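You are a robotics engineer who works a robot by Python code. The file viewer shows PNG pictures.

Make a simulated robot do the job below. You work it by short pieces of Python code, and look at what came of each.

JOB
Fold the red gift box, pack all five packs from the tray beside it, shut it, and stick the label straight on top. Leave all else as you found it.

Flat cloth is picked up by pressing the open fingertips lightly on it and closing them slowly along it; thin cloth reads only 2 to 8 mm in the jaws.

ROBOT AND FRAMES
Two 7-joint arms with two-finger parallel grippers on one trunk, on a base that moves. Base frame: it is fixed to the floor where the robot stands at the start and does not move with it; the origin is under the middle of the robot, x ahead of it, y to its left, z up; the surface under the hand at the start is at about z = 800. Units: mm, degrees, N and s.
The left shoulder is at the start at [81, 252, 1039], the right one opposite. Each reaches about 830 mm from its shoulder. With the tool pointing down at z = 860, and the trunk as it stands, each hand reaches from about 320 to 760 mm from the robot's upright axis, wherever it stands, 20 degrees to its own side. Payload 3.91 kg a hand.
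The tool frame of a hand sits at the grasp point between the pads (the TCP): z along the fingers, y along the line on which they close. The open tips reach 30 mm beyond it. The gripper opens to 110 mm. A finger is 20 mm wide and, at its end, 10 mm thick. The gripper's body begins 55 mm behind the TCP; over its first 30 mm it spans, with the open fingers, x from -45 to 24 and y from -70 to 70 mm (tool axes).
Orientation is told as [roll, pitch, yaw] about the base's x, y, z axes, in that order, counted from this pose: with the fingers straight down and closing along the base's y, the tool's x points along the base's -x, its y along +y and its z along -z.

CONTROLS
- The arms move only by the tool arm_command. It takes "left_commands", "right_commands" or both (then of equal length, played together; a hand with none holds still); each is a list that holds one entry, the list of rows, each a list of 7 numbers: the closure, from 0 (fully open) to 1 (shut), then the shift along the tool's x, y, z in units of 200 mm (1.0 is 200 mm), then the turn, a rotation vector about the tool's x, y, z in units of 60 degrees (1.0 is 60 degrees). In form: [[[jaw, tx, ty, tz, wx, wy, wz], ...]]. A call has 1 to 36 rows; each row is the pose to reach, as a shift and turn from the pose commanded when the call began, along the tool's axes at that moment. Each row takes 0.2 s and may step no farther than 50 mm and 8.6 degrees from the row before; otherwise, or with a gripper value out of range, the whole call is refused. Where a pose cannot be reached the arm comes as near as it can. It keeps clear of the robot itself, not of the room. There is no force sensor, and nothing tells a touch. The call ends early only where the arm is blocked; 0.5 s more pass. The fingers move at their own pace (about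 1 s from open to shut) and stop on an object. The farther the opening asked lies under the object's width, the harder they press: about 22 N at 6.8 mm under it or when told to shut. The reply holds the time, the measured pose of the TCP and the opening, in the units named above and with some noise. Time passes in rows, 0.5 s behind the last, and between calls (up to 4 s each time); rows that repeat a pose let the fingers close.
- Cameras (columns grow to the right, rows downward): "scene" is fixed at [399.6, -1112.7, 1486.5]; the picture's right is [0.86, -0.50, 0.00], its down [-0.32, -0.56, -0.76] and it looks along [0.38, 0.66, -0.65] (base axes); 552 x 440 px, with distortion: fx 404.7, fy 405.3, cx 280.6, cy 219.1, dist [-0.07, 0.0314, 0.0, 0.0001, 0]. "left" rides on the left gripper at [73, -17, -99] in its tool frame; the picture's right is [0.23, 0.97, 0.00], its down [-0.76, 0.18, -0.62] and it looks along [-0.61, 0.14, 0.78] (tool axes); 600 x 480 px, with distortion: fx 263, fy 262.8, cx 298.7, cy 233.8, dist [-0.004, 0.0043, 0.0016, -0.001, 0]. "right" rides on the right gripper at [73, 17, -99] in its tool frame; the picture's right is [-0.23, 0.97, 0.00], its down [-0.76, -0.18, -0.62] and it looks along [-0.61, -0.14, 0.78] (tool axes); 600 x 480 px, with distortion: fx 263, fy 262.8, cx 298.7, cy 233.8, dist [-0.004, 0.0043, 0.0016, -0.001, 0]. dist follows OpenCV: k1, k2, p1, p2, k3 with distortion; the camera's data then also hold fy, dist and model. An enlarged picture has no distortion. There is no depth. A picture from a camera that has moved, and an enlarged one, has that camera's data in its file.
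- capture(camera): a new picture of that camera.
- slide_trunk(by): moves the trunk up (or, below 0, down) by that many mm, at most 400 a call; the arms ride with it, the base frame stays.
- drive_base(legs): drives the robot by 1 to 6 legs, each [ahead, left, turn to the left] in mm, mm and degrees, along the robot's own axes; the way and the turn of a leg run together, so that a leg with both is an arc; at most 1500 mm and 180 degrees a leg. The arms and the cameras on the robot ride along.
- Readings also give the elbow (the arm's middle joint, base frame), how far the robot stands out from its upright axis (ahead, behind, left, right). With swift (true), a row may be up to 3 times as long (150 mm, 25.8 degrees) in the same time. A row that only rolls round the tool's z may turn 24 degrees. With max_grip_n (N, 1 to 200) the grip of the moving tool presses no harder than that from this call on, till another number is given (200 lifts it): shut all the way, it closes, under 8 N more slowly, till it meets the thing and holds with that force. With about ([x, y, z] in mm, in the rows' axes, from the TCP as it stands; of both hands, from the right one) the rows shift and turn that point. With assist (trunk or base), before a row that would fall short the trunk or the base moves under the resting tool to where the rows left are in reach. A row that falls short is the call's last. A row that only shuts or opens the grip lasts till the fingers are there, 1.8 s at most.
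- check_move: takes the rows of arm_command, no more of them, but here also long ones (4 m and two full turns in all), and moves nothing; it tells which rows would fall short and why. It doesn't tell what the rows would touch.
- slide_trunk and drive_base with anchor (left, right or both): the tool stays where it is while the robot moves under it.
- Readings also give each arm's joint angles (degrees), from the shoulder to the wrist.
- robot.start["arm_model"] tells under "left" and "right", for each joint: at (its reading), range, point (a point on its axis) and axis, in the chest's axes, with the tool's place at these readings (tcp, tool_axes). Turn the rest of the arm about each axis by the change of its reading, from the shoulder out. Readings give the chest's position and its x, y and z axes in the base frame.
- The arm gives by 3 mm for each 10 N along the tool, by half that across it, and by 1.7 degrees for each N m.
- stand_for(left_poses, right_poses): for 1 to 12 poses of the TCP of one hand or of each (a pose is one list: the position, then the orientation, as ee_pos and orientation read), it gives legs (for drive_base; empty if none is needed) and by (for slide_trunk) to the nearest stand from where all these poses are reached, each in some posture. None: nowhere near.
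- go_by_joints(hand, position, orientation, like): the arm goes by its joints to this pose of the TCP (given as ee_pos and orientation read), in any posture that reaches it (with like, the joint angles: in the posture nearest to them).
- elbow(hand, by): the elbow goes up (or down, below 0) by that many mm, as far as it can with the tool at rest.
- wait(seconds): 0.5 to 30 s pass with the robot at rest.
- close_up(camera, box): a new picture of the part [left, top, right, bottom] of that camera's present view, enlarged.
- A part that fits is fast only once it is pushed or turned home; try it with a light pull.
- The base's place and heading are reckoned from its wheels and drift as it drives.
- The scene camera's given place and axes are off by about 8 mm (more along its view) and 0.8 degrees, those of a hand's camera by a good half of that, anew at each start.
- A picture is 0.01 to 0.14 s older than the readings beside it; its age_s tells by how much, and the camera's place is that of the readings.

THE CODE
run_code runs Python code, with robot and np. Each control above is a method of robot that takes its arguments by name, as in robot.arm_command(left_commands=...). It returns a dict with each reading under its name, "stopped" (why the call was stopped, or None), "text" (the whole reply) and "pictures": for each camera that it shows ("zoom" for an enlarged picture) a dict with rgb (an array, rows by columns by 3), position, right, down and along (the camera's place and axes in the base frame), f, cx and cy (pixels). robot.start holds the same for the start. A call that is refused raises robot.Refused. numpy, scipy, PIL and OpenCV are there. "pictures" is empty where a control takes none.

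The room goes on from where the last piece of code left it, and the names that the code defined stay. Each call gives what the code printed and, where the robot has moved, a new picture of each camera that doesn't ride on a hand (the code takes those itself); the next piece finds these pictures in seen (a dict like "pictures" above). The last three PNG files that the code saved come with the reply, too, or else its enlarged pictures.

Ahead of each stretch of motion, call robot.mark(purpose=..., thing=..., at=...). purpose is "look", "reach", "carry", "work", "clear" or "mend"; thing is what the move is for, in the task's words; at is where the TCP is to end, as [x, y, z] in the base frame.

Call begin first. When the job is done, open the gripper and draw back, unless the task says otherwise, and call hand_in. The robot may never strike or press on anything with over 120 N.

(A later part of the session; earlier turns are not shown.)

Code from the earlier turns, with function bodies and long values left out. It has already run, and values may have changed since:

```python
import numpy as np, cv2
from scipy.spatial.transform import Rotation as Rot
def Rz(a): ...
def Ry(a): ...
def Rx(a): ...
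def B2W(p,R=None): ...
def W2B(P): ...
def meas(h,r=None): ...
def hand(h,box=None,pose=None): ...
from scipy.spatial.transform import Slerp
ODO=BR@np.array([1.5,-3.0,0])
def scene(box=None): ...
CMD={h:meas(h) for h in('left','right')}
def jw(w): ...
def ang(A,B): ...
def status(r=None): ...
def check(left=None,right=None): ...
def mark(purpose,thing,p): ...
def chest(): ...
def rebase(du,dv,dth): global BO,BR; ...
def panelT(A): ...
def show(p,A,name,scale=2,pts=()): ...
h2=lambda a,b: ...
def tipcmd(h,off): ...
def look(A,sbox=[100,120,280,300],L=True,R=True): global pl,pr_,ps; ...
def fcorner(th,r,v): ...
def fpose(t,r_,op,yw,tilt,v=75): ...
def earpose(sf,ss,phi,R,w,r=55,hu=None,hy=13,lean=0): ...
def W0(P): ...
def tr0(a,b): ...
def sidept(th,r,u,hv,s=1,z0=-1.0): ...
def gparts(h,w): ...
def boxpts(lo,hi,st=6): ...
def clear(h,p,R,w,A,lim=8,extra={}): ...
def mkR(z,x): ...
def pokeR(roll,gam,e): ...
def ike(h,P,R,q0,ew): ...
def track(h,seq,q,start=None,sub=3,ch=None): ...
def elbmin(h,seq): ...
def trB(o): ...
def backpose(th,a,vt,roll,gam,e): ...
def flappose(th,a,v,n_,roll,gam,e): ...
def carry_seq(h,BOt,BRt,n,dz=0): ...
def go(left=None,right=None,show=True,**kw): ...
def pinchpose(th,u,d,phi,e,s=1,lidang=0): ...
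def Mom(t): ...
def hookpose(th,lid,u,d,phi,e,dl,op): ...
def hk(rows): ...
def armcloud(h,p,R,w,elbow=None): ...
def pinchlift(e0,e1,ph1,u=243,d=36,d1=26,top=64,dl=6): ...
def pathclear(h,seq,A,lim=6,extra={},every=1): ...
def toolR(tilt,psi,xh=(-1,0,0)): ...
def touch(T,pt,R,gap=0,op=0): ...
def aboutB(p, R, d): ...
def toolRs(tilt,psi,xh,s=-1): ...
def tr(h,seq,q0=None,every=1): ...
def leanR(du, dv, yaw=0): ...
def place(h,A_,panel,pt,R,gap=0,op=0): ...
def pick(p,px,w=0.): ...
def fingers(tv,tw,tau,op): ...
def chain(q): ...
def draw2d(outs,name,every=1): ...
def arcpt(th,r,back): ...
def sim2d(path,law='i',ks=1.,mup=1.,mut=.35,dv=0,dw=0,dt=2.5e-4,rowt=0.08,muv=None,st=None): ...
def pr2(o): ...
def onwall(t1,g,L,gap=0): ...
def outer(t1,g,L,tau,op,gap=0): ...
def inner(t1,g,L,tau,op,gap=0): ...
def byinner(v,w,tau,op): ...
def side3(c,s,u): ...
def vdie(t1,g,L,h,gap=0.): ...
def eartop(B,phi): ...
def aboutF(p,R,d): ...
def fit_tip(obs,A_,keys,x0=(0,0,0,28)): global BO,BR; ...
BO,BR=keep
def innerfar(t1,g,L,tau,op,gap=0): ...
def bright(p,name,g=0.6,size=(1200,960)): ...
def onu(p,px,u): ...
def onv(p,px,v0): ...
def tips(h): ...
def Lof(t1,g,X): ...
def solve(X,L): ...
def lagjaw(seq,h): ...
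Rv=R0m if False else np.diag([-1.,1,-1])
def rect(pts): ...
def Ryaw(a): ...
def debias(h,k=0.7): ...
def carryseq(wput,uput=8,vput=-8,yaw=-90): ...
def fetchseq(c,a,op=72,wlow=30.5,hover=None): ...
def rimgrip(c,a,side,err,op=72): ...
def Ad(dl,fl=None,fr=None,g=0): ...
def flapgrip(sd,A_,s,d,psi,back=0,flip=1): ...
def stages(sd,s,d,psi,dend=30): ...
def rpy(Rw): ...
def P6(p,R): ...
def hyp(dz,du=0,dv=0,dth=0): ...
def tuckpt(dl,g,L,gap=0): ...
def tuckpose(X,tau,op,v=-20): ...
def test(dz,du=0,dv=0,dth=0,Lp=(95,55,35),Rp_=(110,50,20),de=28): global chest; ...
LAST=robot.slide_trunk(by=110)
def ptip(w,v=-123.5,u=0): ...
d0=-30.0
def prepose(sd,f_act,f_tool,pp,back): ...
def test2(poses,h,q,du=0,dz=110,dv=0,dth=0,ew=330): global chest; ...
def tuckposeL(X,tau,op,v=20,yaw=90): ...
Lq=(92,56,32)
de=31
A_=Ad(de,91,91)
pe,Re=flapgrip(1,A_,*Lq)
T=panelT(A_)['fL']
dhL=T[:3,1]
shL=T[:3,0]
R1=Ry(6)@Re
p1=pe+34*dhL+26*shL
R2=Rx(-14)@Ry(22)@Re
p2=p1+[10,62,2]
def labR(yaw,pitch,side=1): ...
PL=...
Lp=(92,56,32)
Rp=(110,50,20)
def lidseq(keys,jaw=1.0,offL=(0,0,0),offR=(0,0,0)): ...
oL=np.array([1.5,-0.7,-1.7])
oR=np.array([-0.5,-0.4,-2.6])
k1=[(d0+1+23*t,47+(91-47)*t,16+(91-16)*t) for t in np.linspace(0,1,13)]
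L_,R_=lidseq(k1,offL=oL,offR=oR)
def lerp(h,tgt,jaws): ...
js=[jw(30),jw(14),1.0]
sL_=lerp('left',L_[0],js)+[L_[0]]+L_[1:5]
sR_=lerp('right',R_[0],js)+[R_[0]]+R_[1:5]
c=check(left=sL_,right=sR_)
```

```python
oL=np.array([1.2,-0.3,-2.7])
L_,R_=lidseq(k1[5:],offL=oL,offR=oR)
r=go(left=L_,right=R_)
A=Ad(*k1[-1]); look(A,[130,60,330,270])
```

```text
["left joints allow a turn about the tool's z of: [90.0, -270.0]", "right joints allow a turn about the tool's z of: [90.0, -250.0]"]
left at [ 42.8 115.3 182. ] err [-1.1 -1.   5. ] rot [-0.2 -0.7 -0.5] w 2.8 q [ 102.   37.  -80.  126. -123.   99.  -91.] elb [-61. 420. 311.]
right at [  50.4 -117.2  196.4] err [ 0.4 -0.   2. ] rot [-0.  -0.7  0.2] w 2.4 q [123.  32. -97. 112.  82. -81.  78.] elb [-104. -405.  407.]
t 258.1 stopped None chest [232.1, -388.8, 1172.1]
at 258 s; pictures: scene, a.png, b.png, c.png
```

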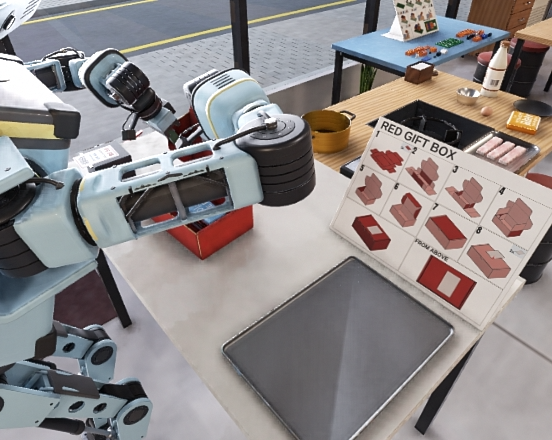

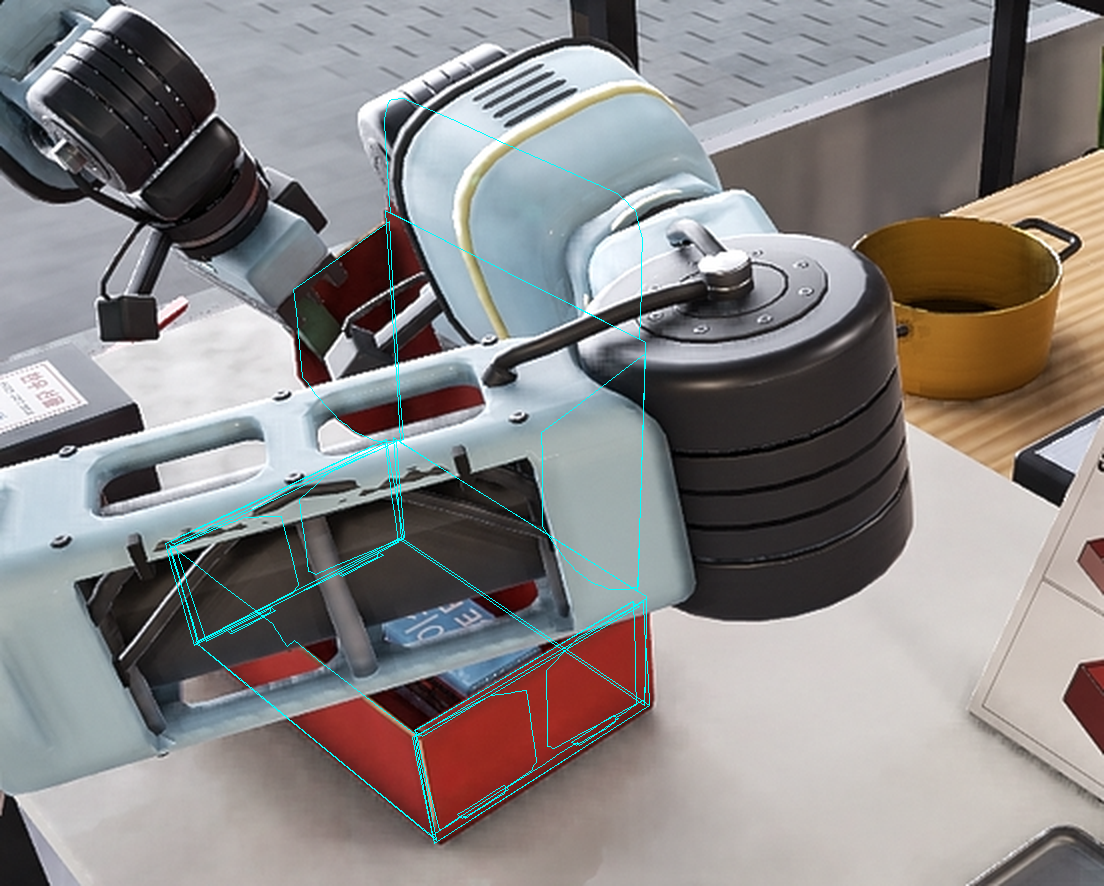

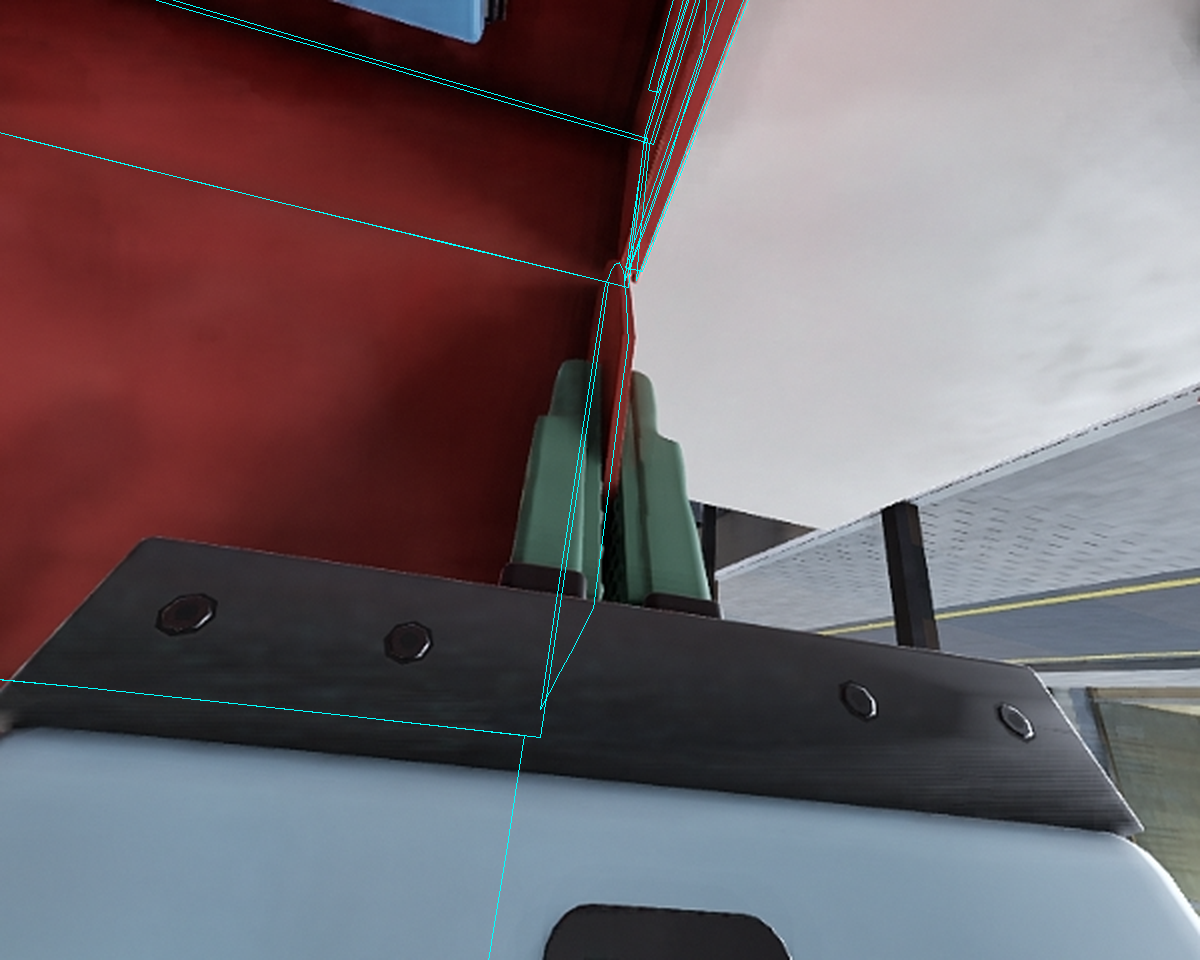

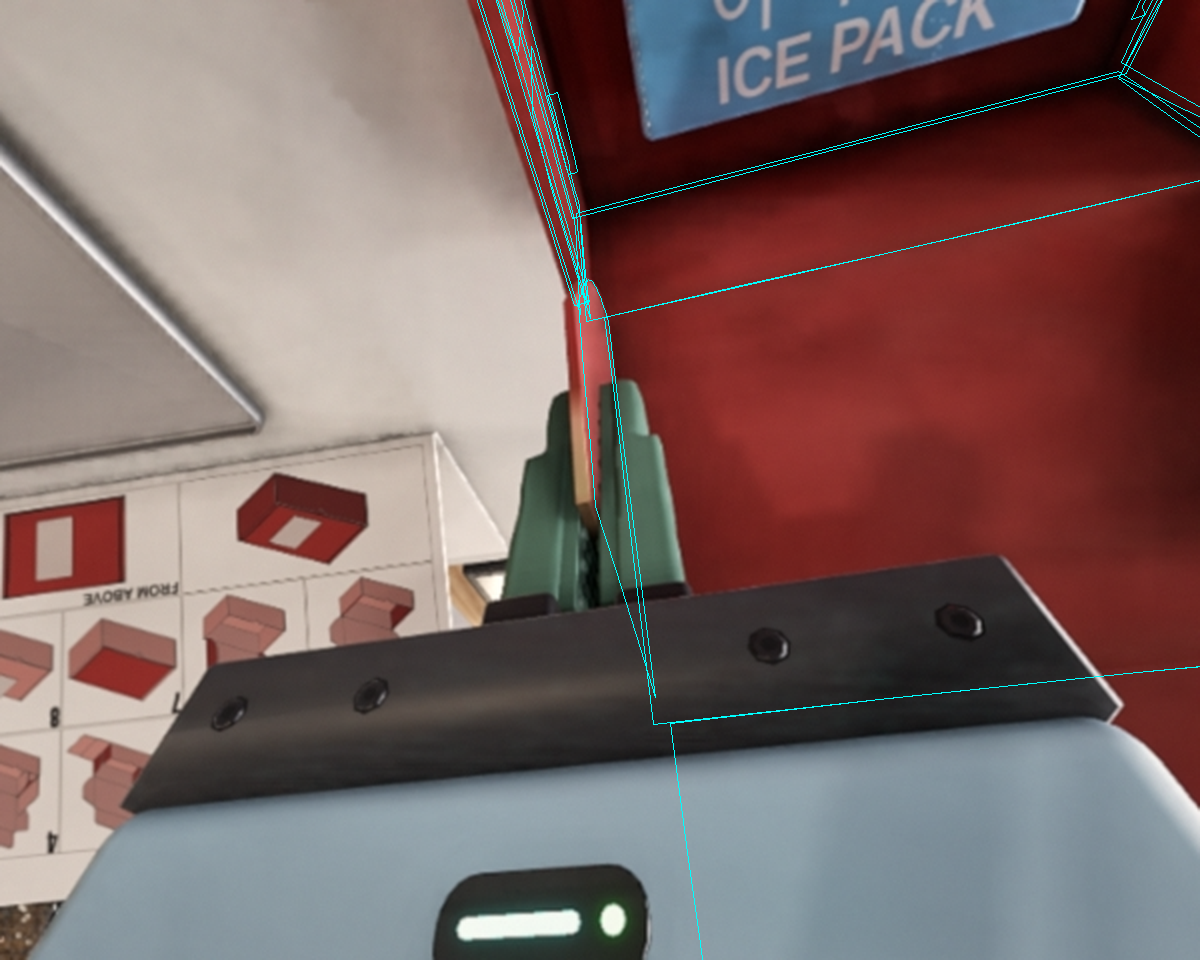

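```python
before={h:meas(h) for h in CMD}; sb=scene([150,190,270,275])
mark('work','lid, with room for the arms',W2B(CMD['right'][0]))
r=robot.drive_base(legs=[[-120,0,0]],anchor='both'); LAST=r
print(r['text'])
for h in CMD: print(h,(BR.T@(meas(h)[0]-before[h][0])).round(1),round(ang(meas(h)[1],before[h][1]),2))
status()
look(A,[130,60,330,270])
```

```text
time: 261.1
left_ee_pos: [621.2, -176.1, 981.5]
left_orientation: [0.0, -26.5, 16.7]
left_width: 2.8
left_joint angles: [104.2, 30.5, -79.3, 99.9, -122.6, 88.8, -108.3]
left_elbow: [343.0, 38.8, 1114.9]
right_ee_pos: [692.9, -397.7, 996.0]
right_orientation: [-0.1, -14.5, 15.2]
right_width: 2.4
right_joint angles: [120.0, 22.6, -96.2, 82.0, 83.8, -78.9, 57.0]
right_elbow: [516.4, -690.2, 1194.2]
trunk travel left (down, up): [-425.0, 89.0]
robot x, y, heading: [80.4, -424.6, 11.9]
stands out: [635.0, 280.0, 464.0, 422.0]
chest position: [116.9, -413.8, 1171.2]
chest axes: [[0.8944, 0.186, -0.4068], [-0.2035, 0.9791, 0.0001], [0.3983, 0.0827, 0.9135]]
left [ 0.6  1.3 -0.5] 0.41
right [ 1.4  1.  -0.4] 0.22
left at [ 43.4 116.6 181.5] err [-0.5  0.3  4.5] rot [-0.1 -0.5 -0.1] w 2.8 q [ 104.   30.  -79.  100. -123.   89. -108.] elb [-166.  399.  315.]
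right at [  51.9 -116.1  196. ] err [1.9 1.  1.6] rot [ 0.  -0.5  0.3] w 2.4 q [120.  23. -96.  82.  84. -79.  57.] elb [-198. -349.  394.]
t 261.1 stopped None chest [116.9, -413.8, 1171.2]
at 261 s; pictures: scene, a.png, b.png, c.png
```

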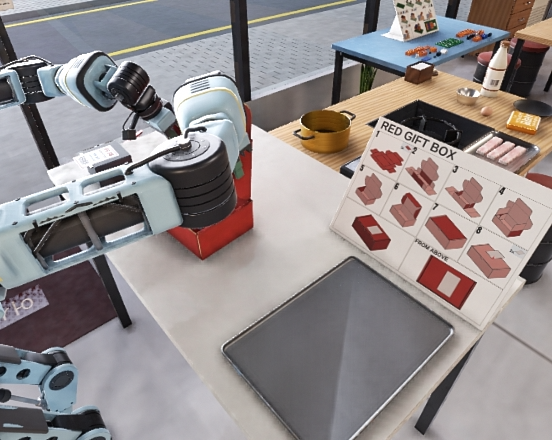

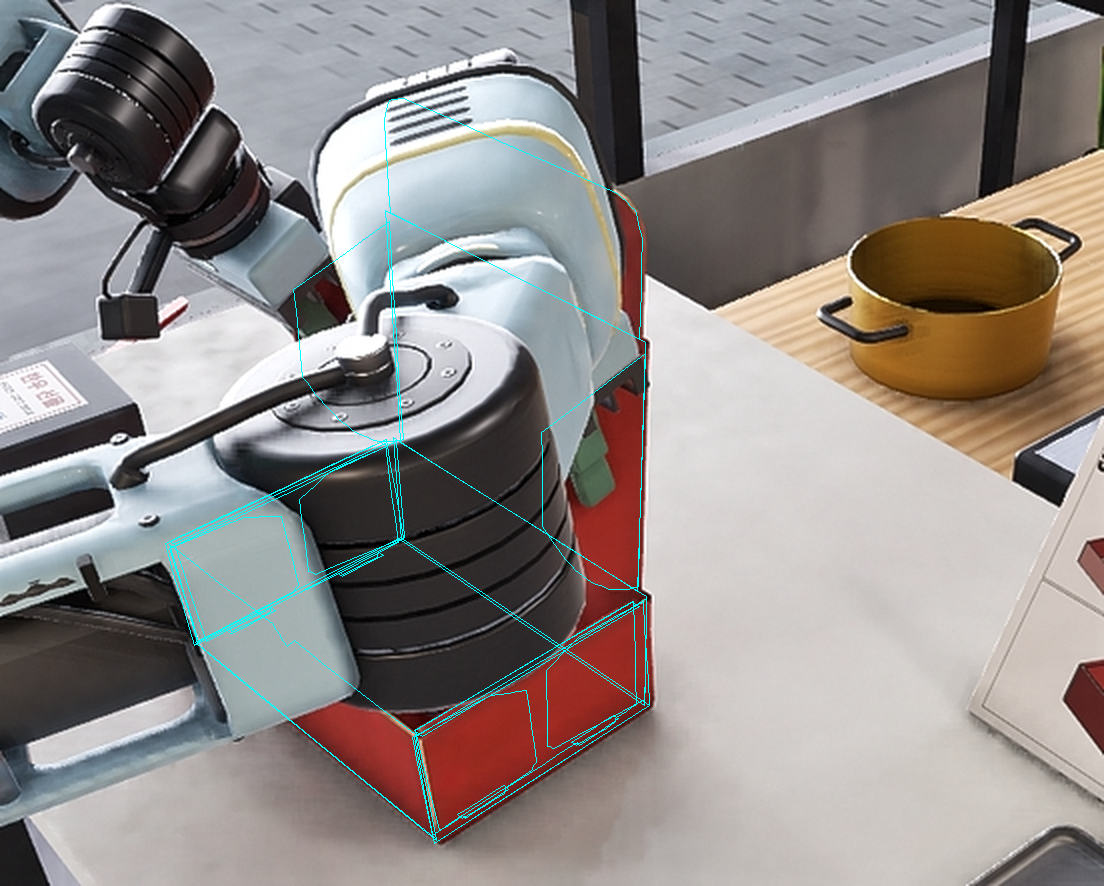

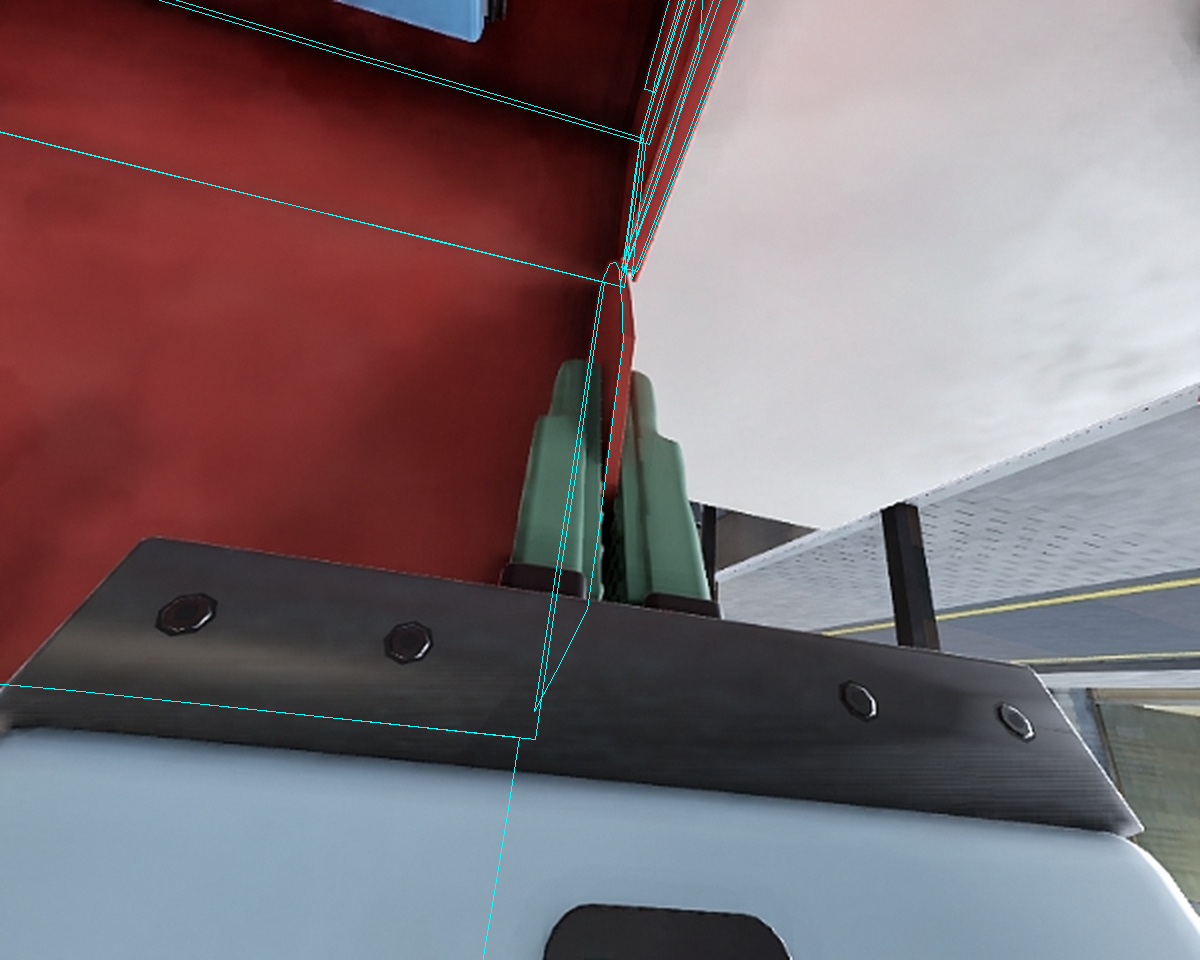

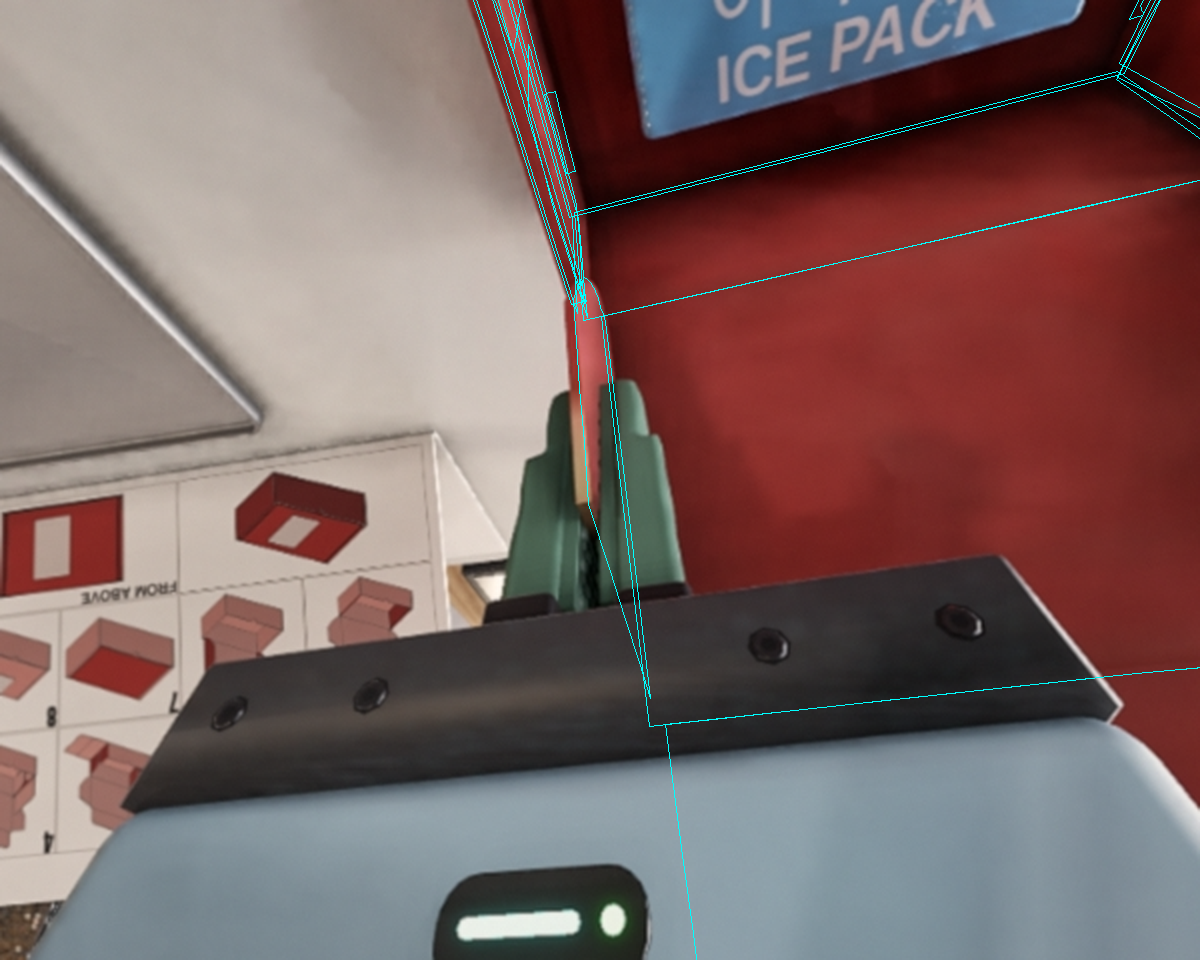

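```python
rebase(1.0,1.0,0); ODO=ODO+BR@np.array([0.5,1.0,0])
z1=hand('left',[260,95,360,175]); show(z1,A,'a.png')
z2=hand('right',[240,100,340,180]); show(z2,A,'b.png')
z3=scene([215,150,275,245]); show(z3,A,'c.png')
```

```text
at 261 s; pictures: a.png, b.png, c.png
```

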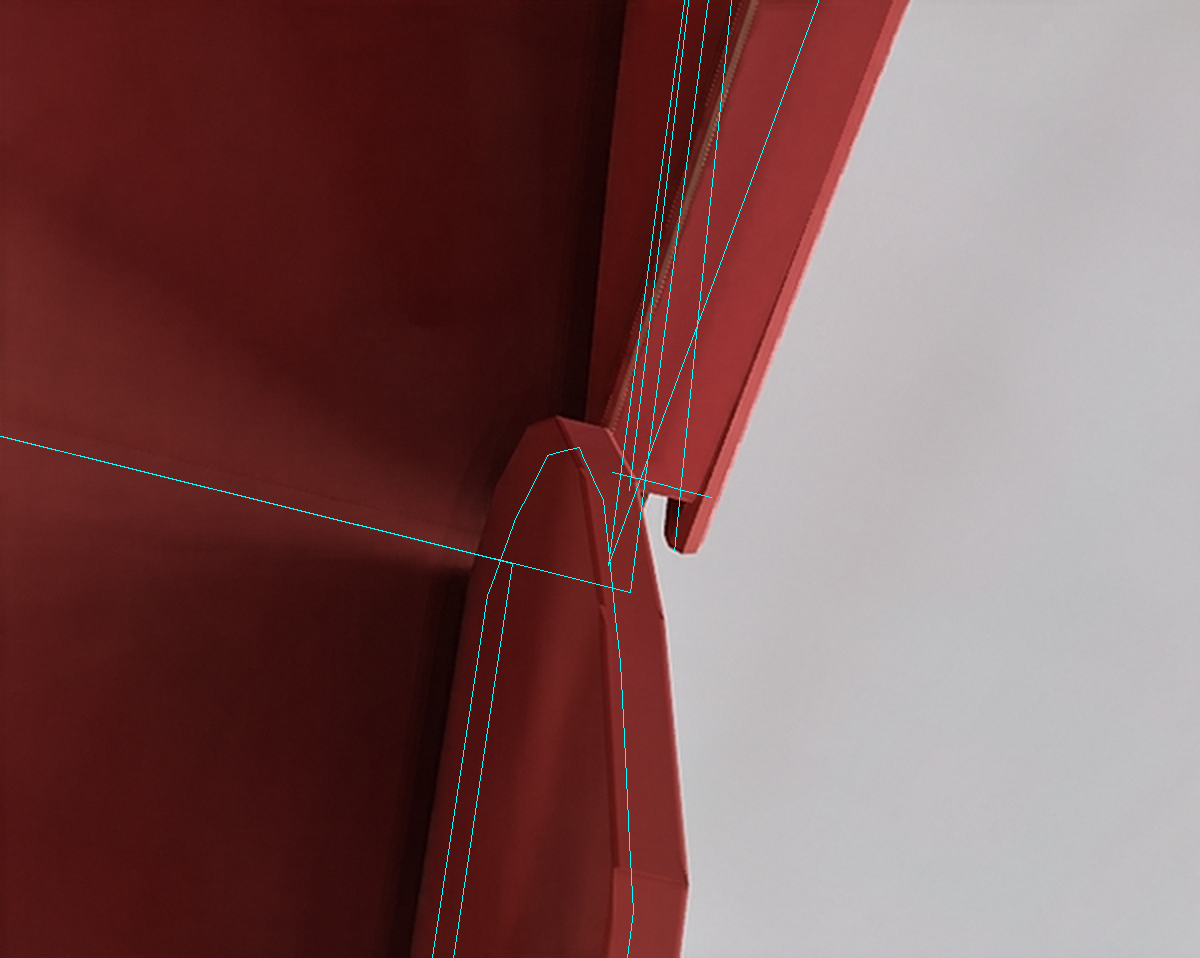

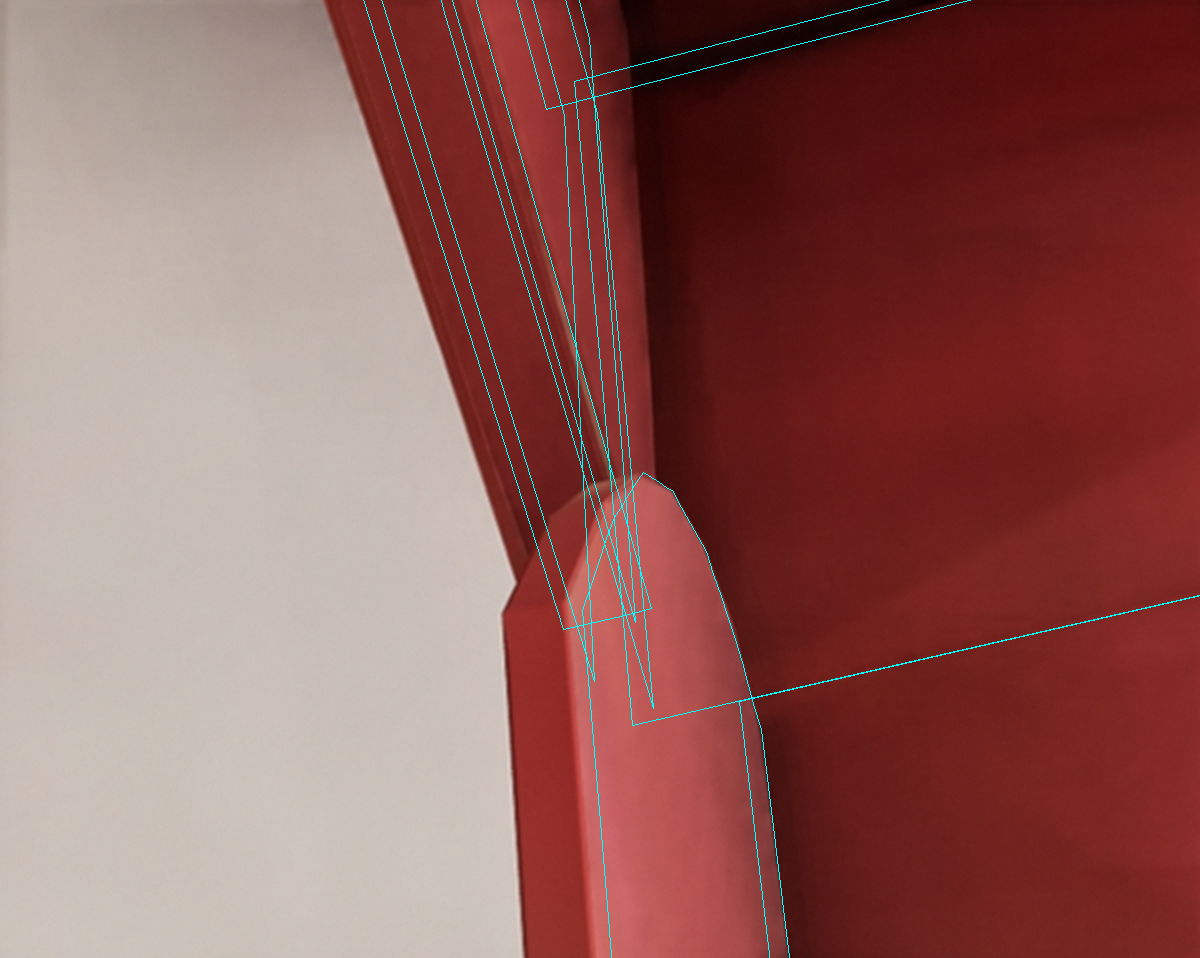

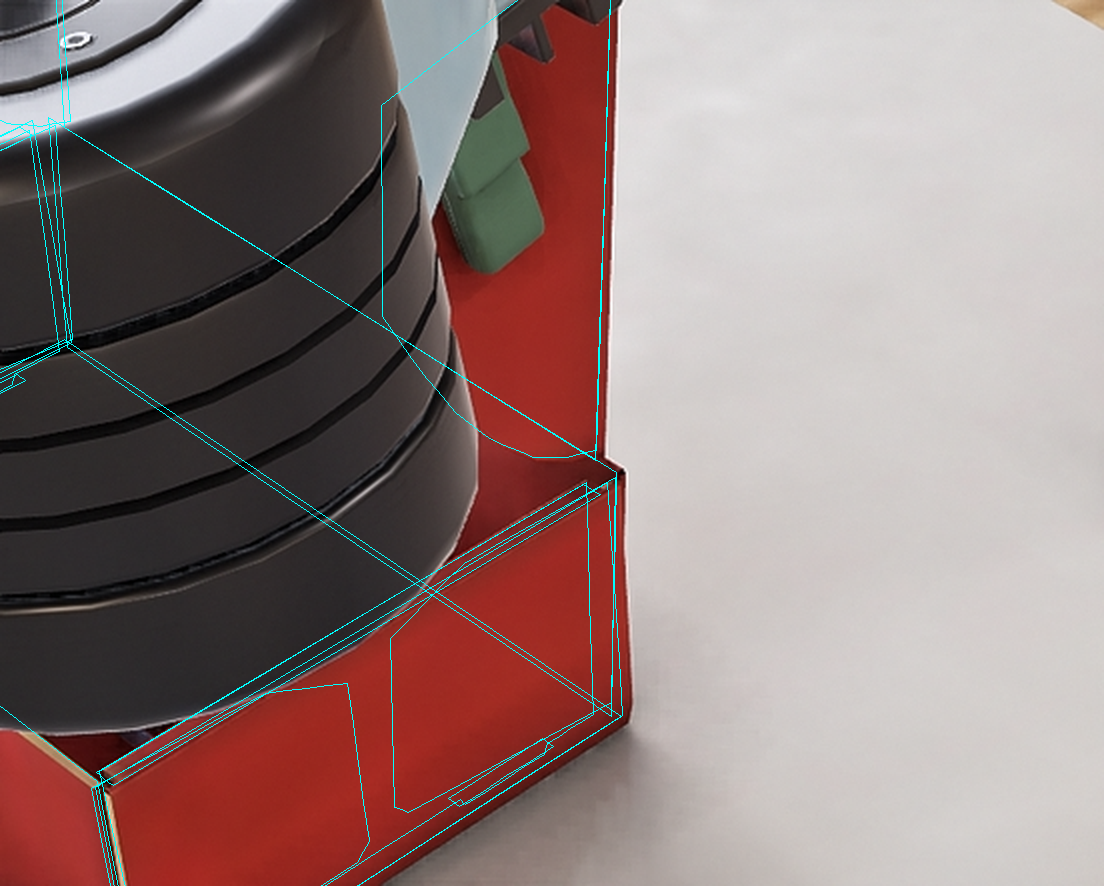

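```python
oL=np.array([0.8,-0.6,-2.2]); oR=np.array([-0.9,-0.4,-2.4])
de=31
k2=[(-2,92,92.3)]+[(dl,92.3,92.6) for dl in np.linspace(3,de,7)]
L_,R_=lidseq(k2,offL=oL,offR=oR)
c=check(left=L_,right=R_)
if 'every row' in c['text']:
    mark('work','lid, its side flaps into the box',W2B(R_[-1][0]))
    r=go(left=L_,right=R_)
    A=Ad(*k2[-1]); look(A,[130,60,330,270])
```

```text
every row is in reach
["left joints allow a turn about the tool's z of: [140.0, -230.0]", "right joints allow a turn about the tool's z of: [160.0, -310.0]"]
left at [ -6.  113.6 134.6] err [-0.2 -1.2  4.4] rot [-0.  -0.8 -0.3] w 2.8 q [ 121.   25. -126.  122. -164.   87.  -56.] elb [-152.  375.  381.]
right at [ -10.7 -115.8  150.6] err [ 0.9 -0.   2.1] rot [-0.  -0.8  0.1] w 2.4 q [ 114.   33. -107.  119.   28.  -77.  100.] elb [-222. -404.  352.]
t 263.3 stopped None chest [117.4, -413.5, 1170.0]
at 263 s; pictures: scene, a.png, b.png, c.png
```

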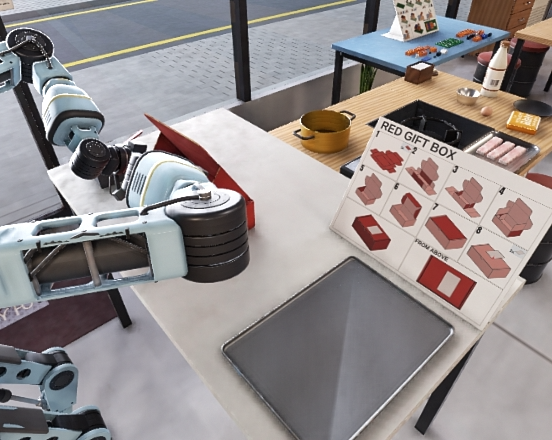

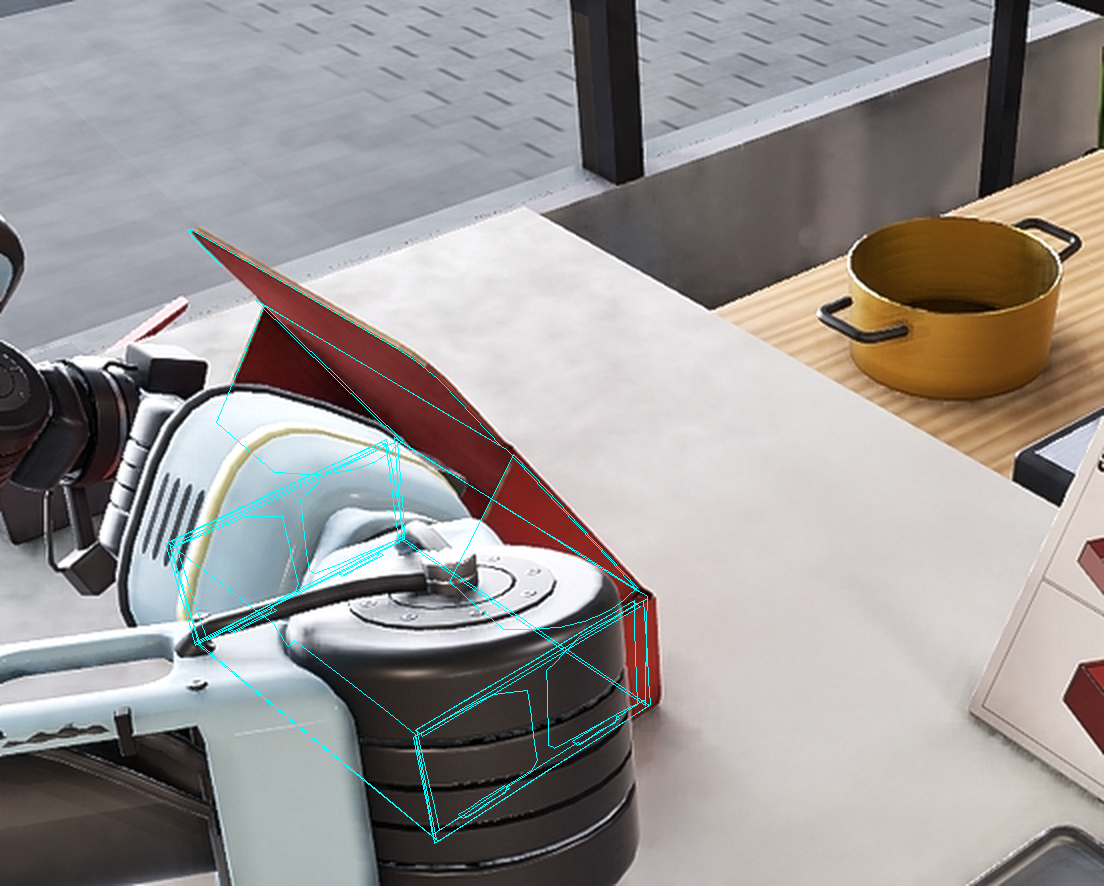

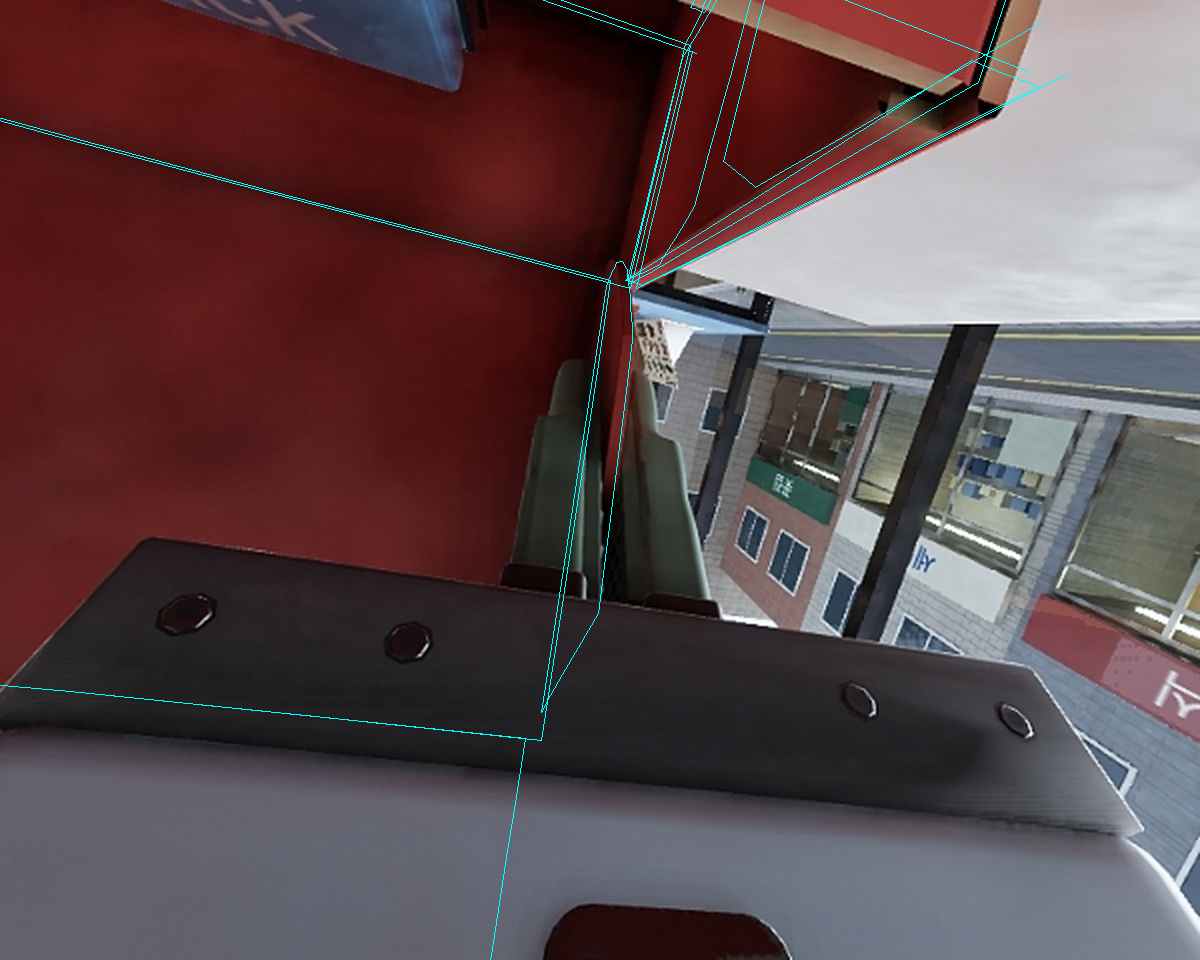

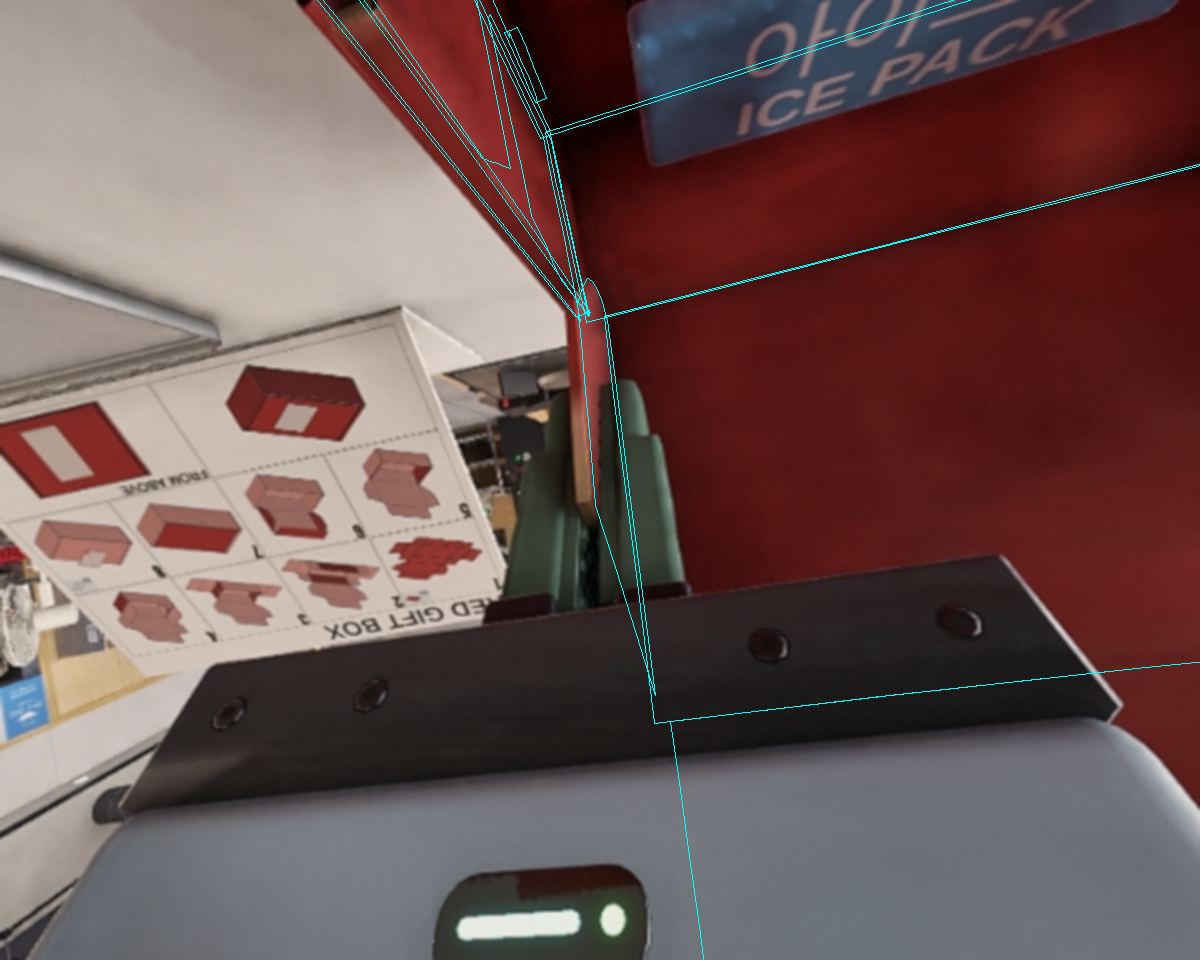

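```python
z1=hand('left',[260,95,360,175]); show(z1,A,'a.png')
z2=hand('right',[240,100,340,180]); show(z2,A,'b.png')
z3=scene([215,150,275,245]); show(z3,A,'c.png')
```

```text
at 263 s; pictures: a.png, b.png, c.png
```

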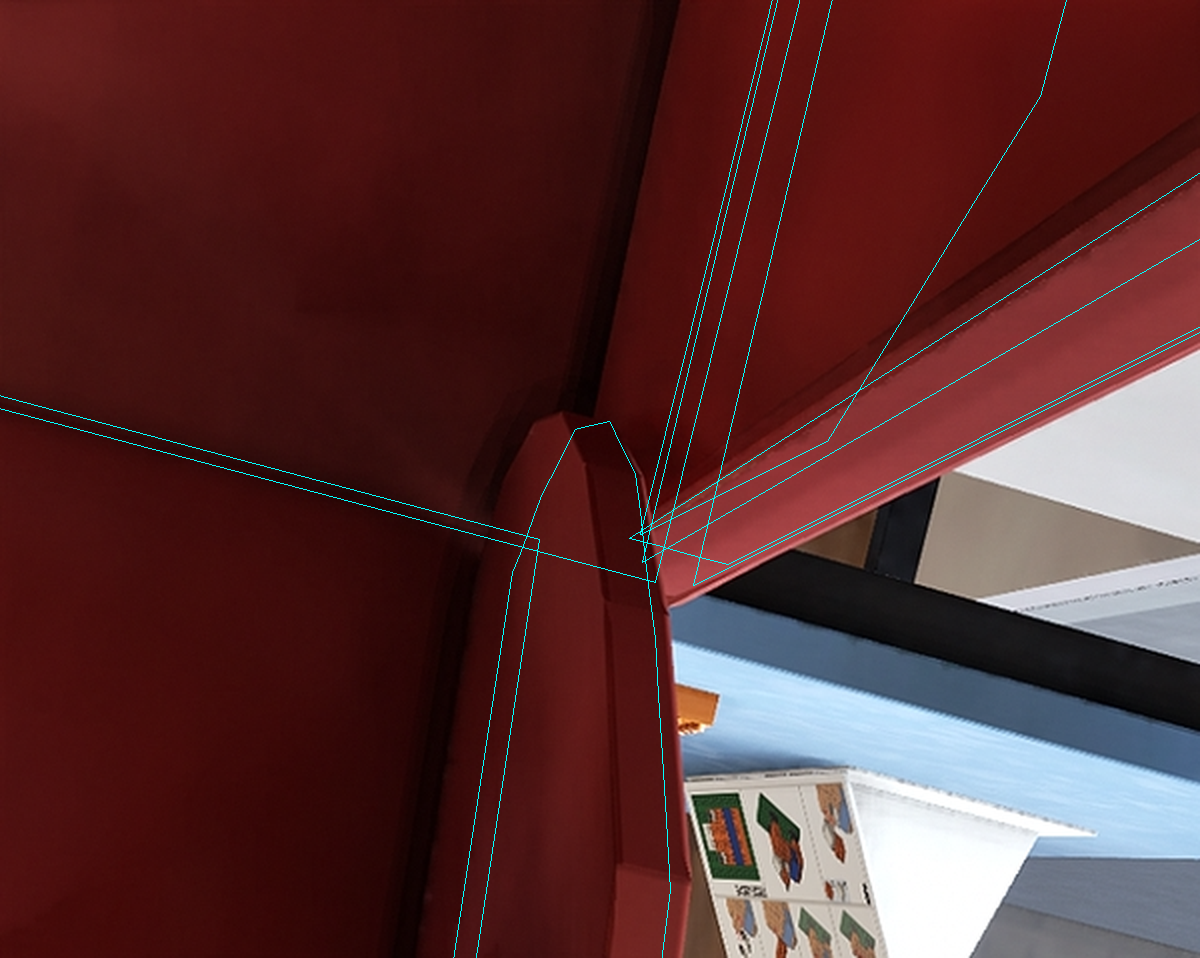

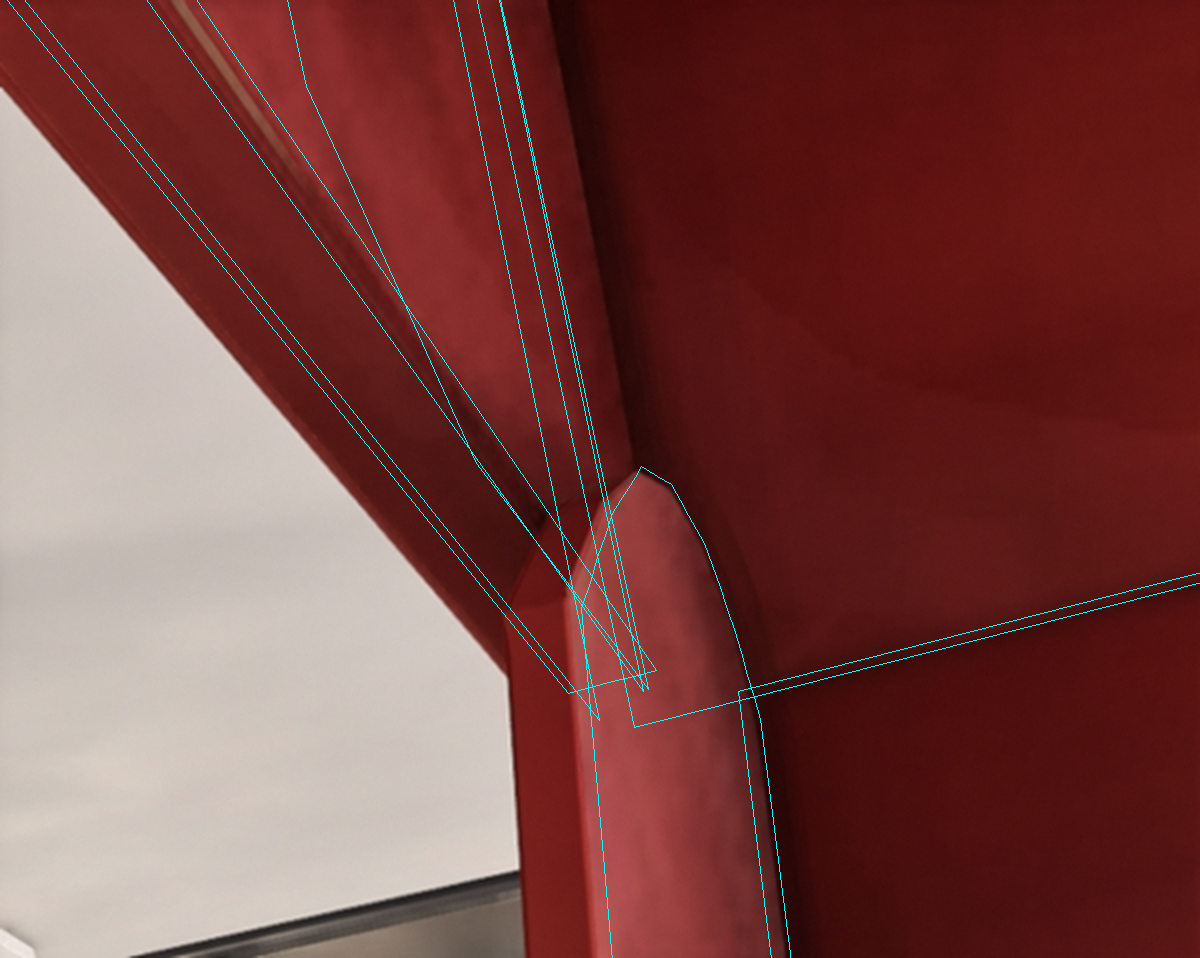

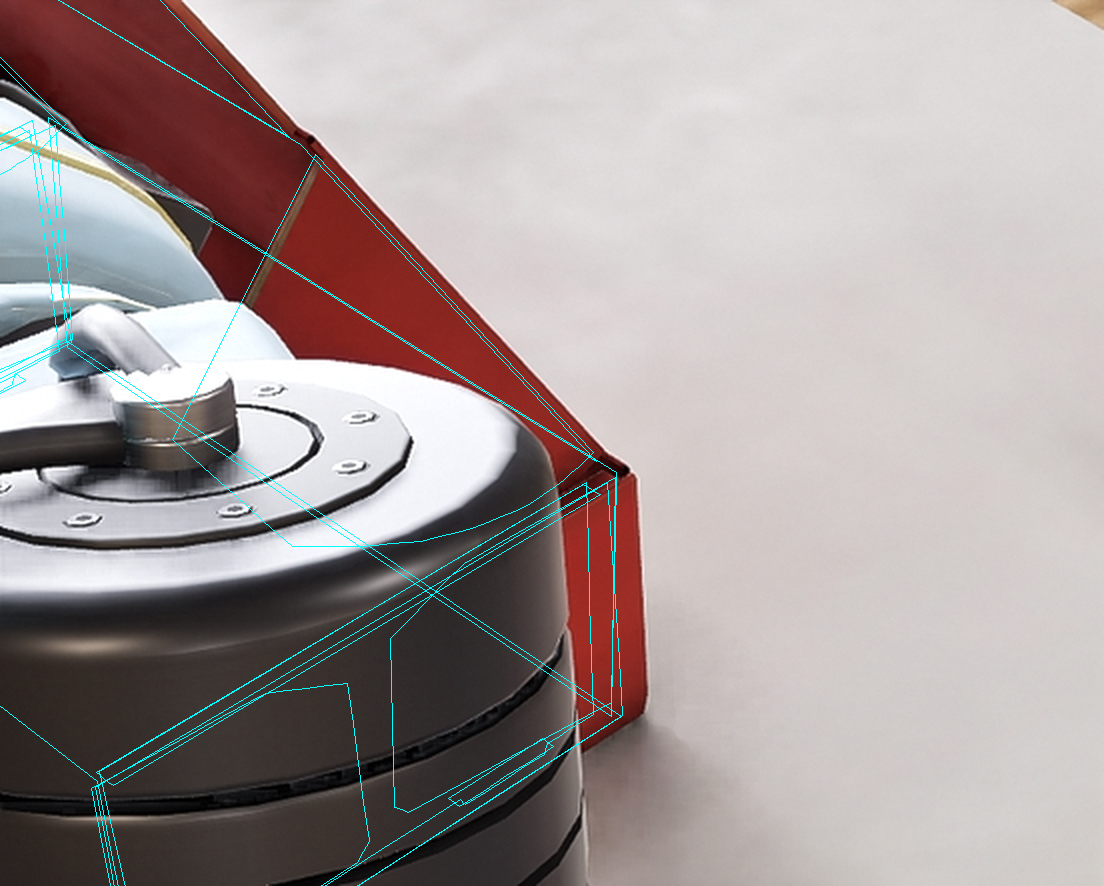

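```python
z4=hand('left',[420,0,540,96]); show(z4,A,'a.png')
z5=hand('right',[130,0,250,96]); show(z5,A,'b.png')
z6=scene([135,105,245,195]); show(z6,A,'c.png')
```

```text
at 263 s; pictures: a.png, b.png, c.png
```

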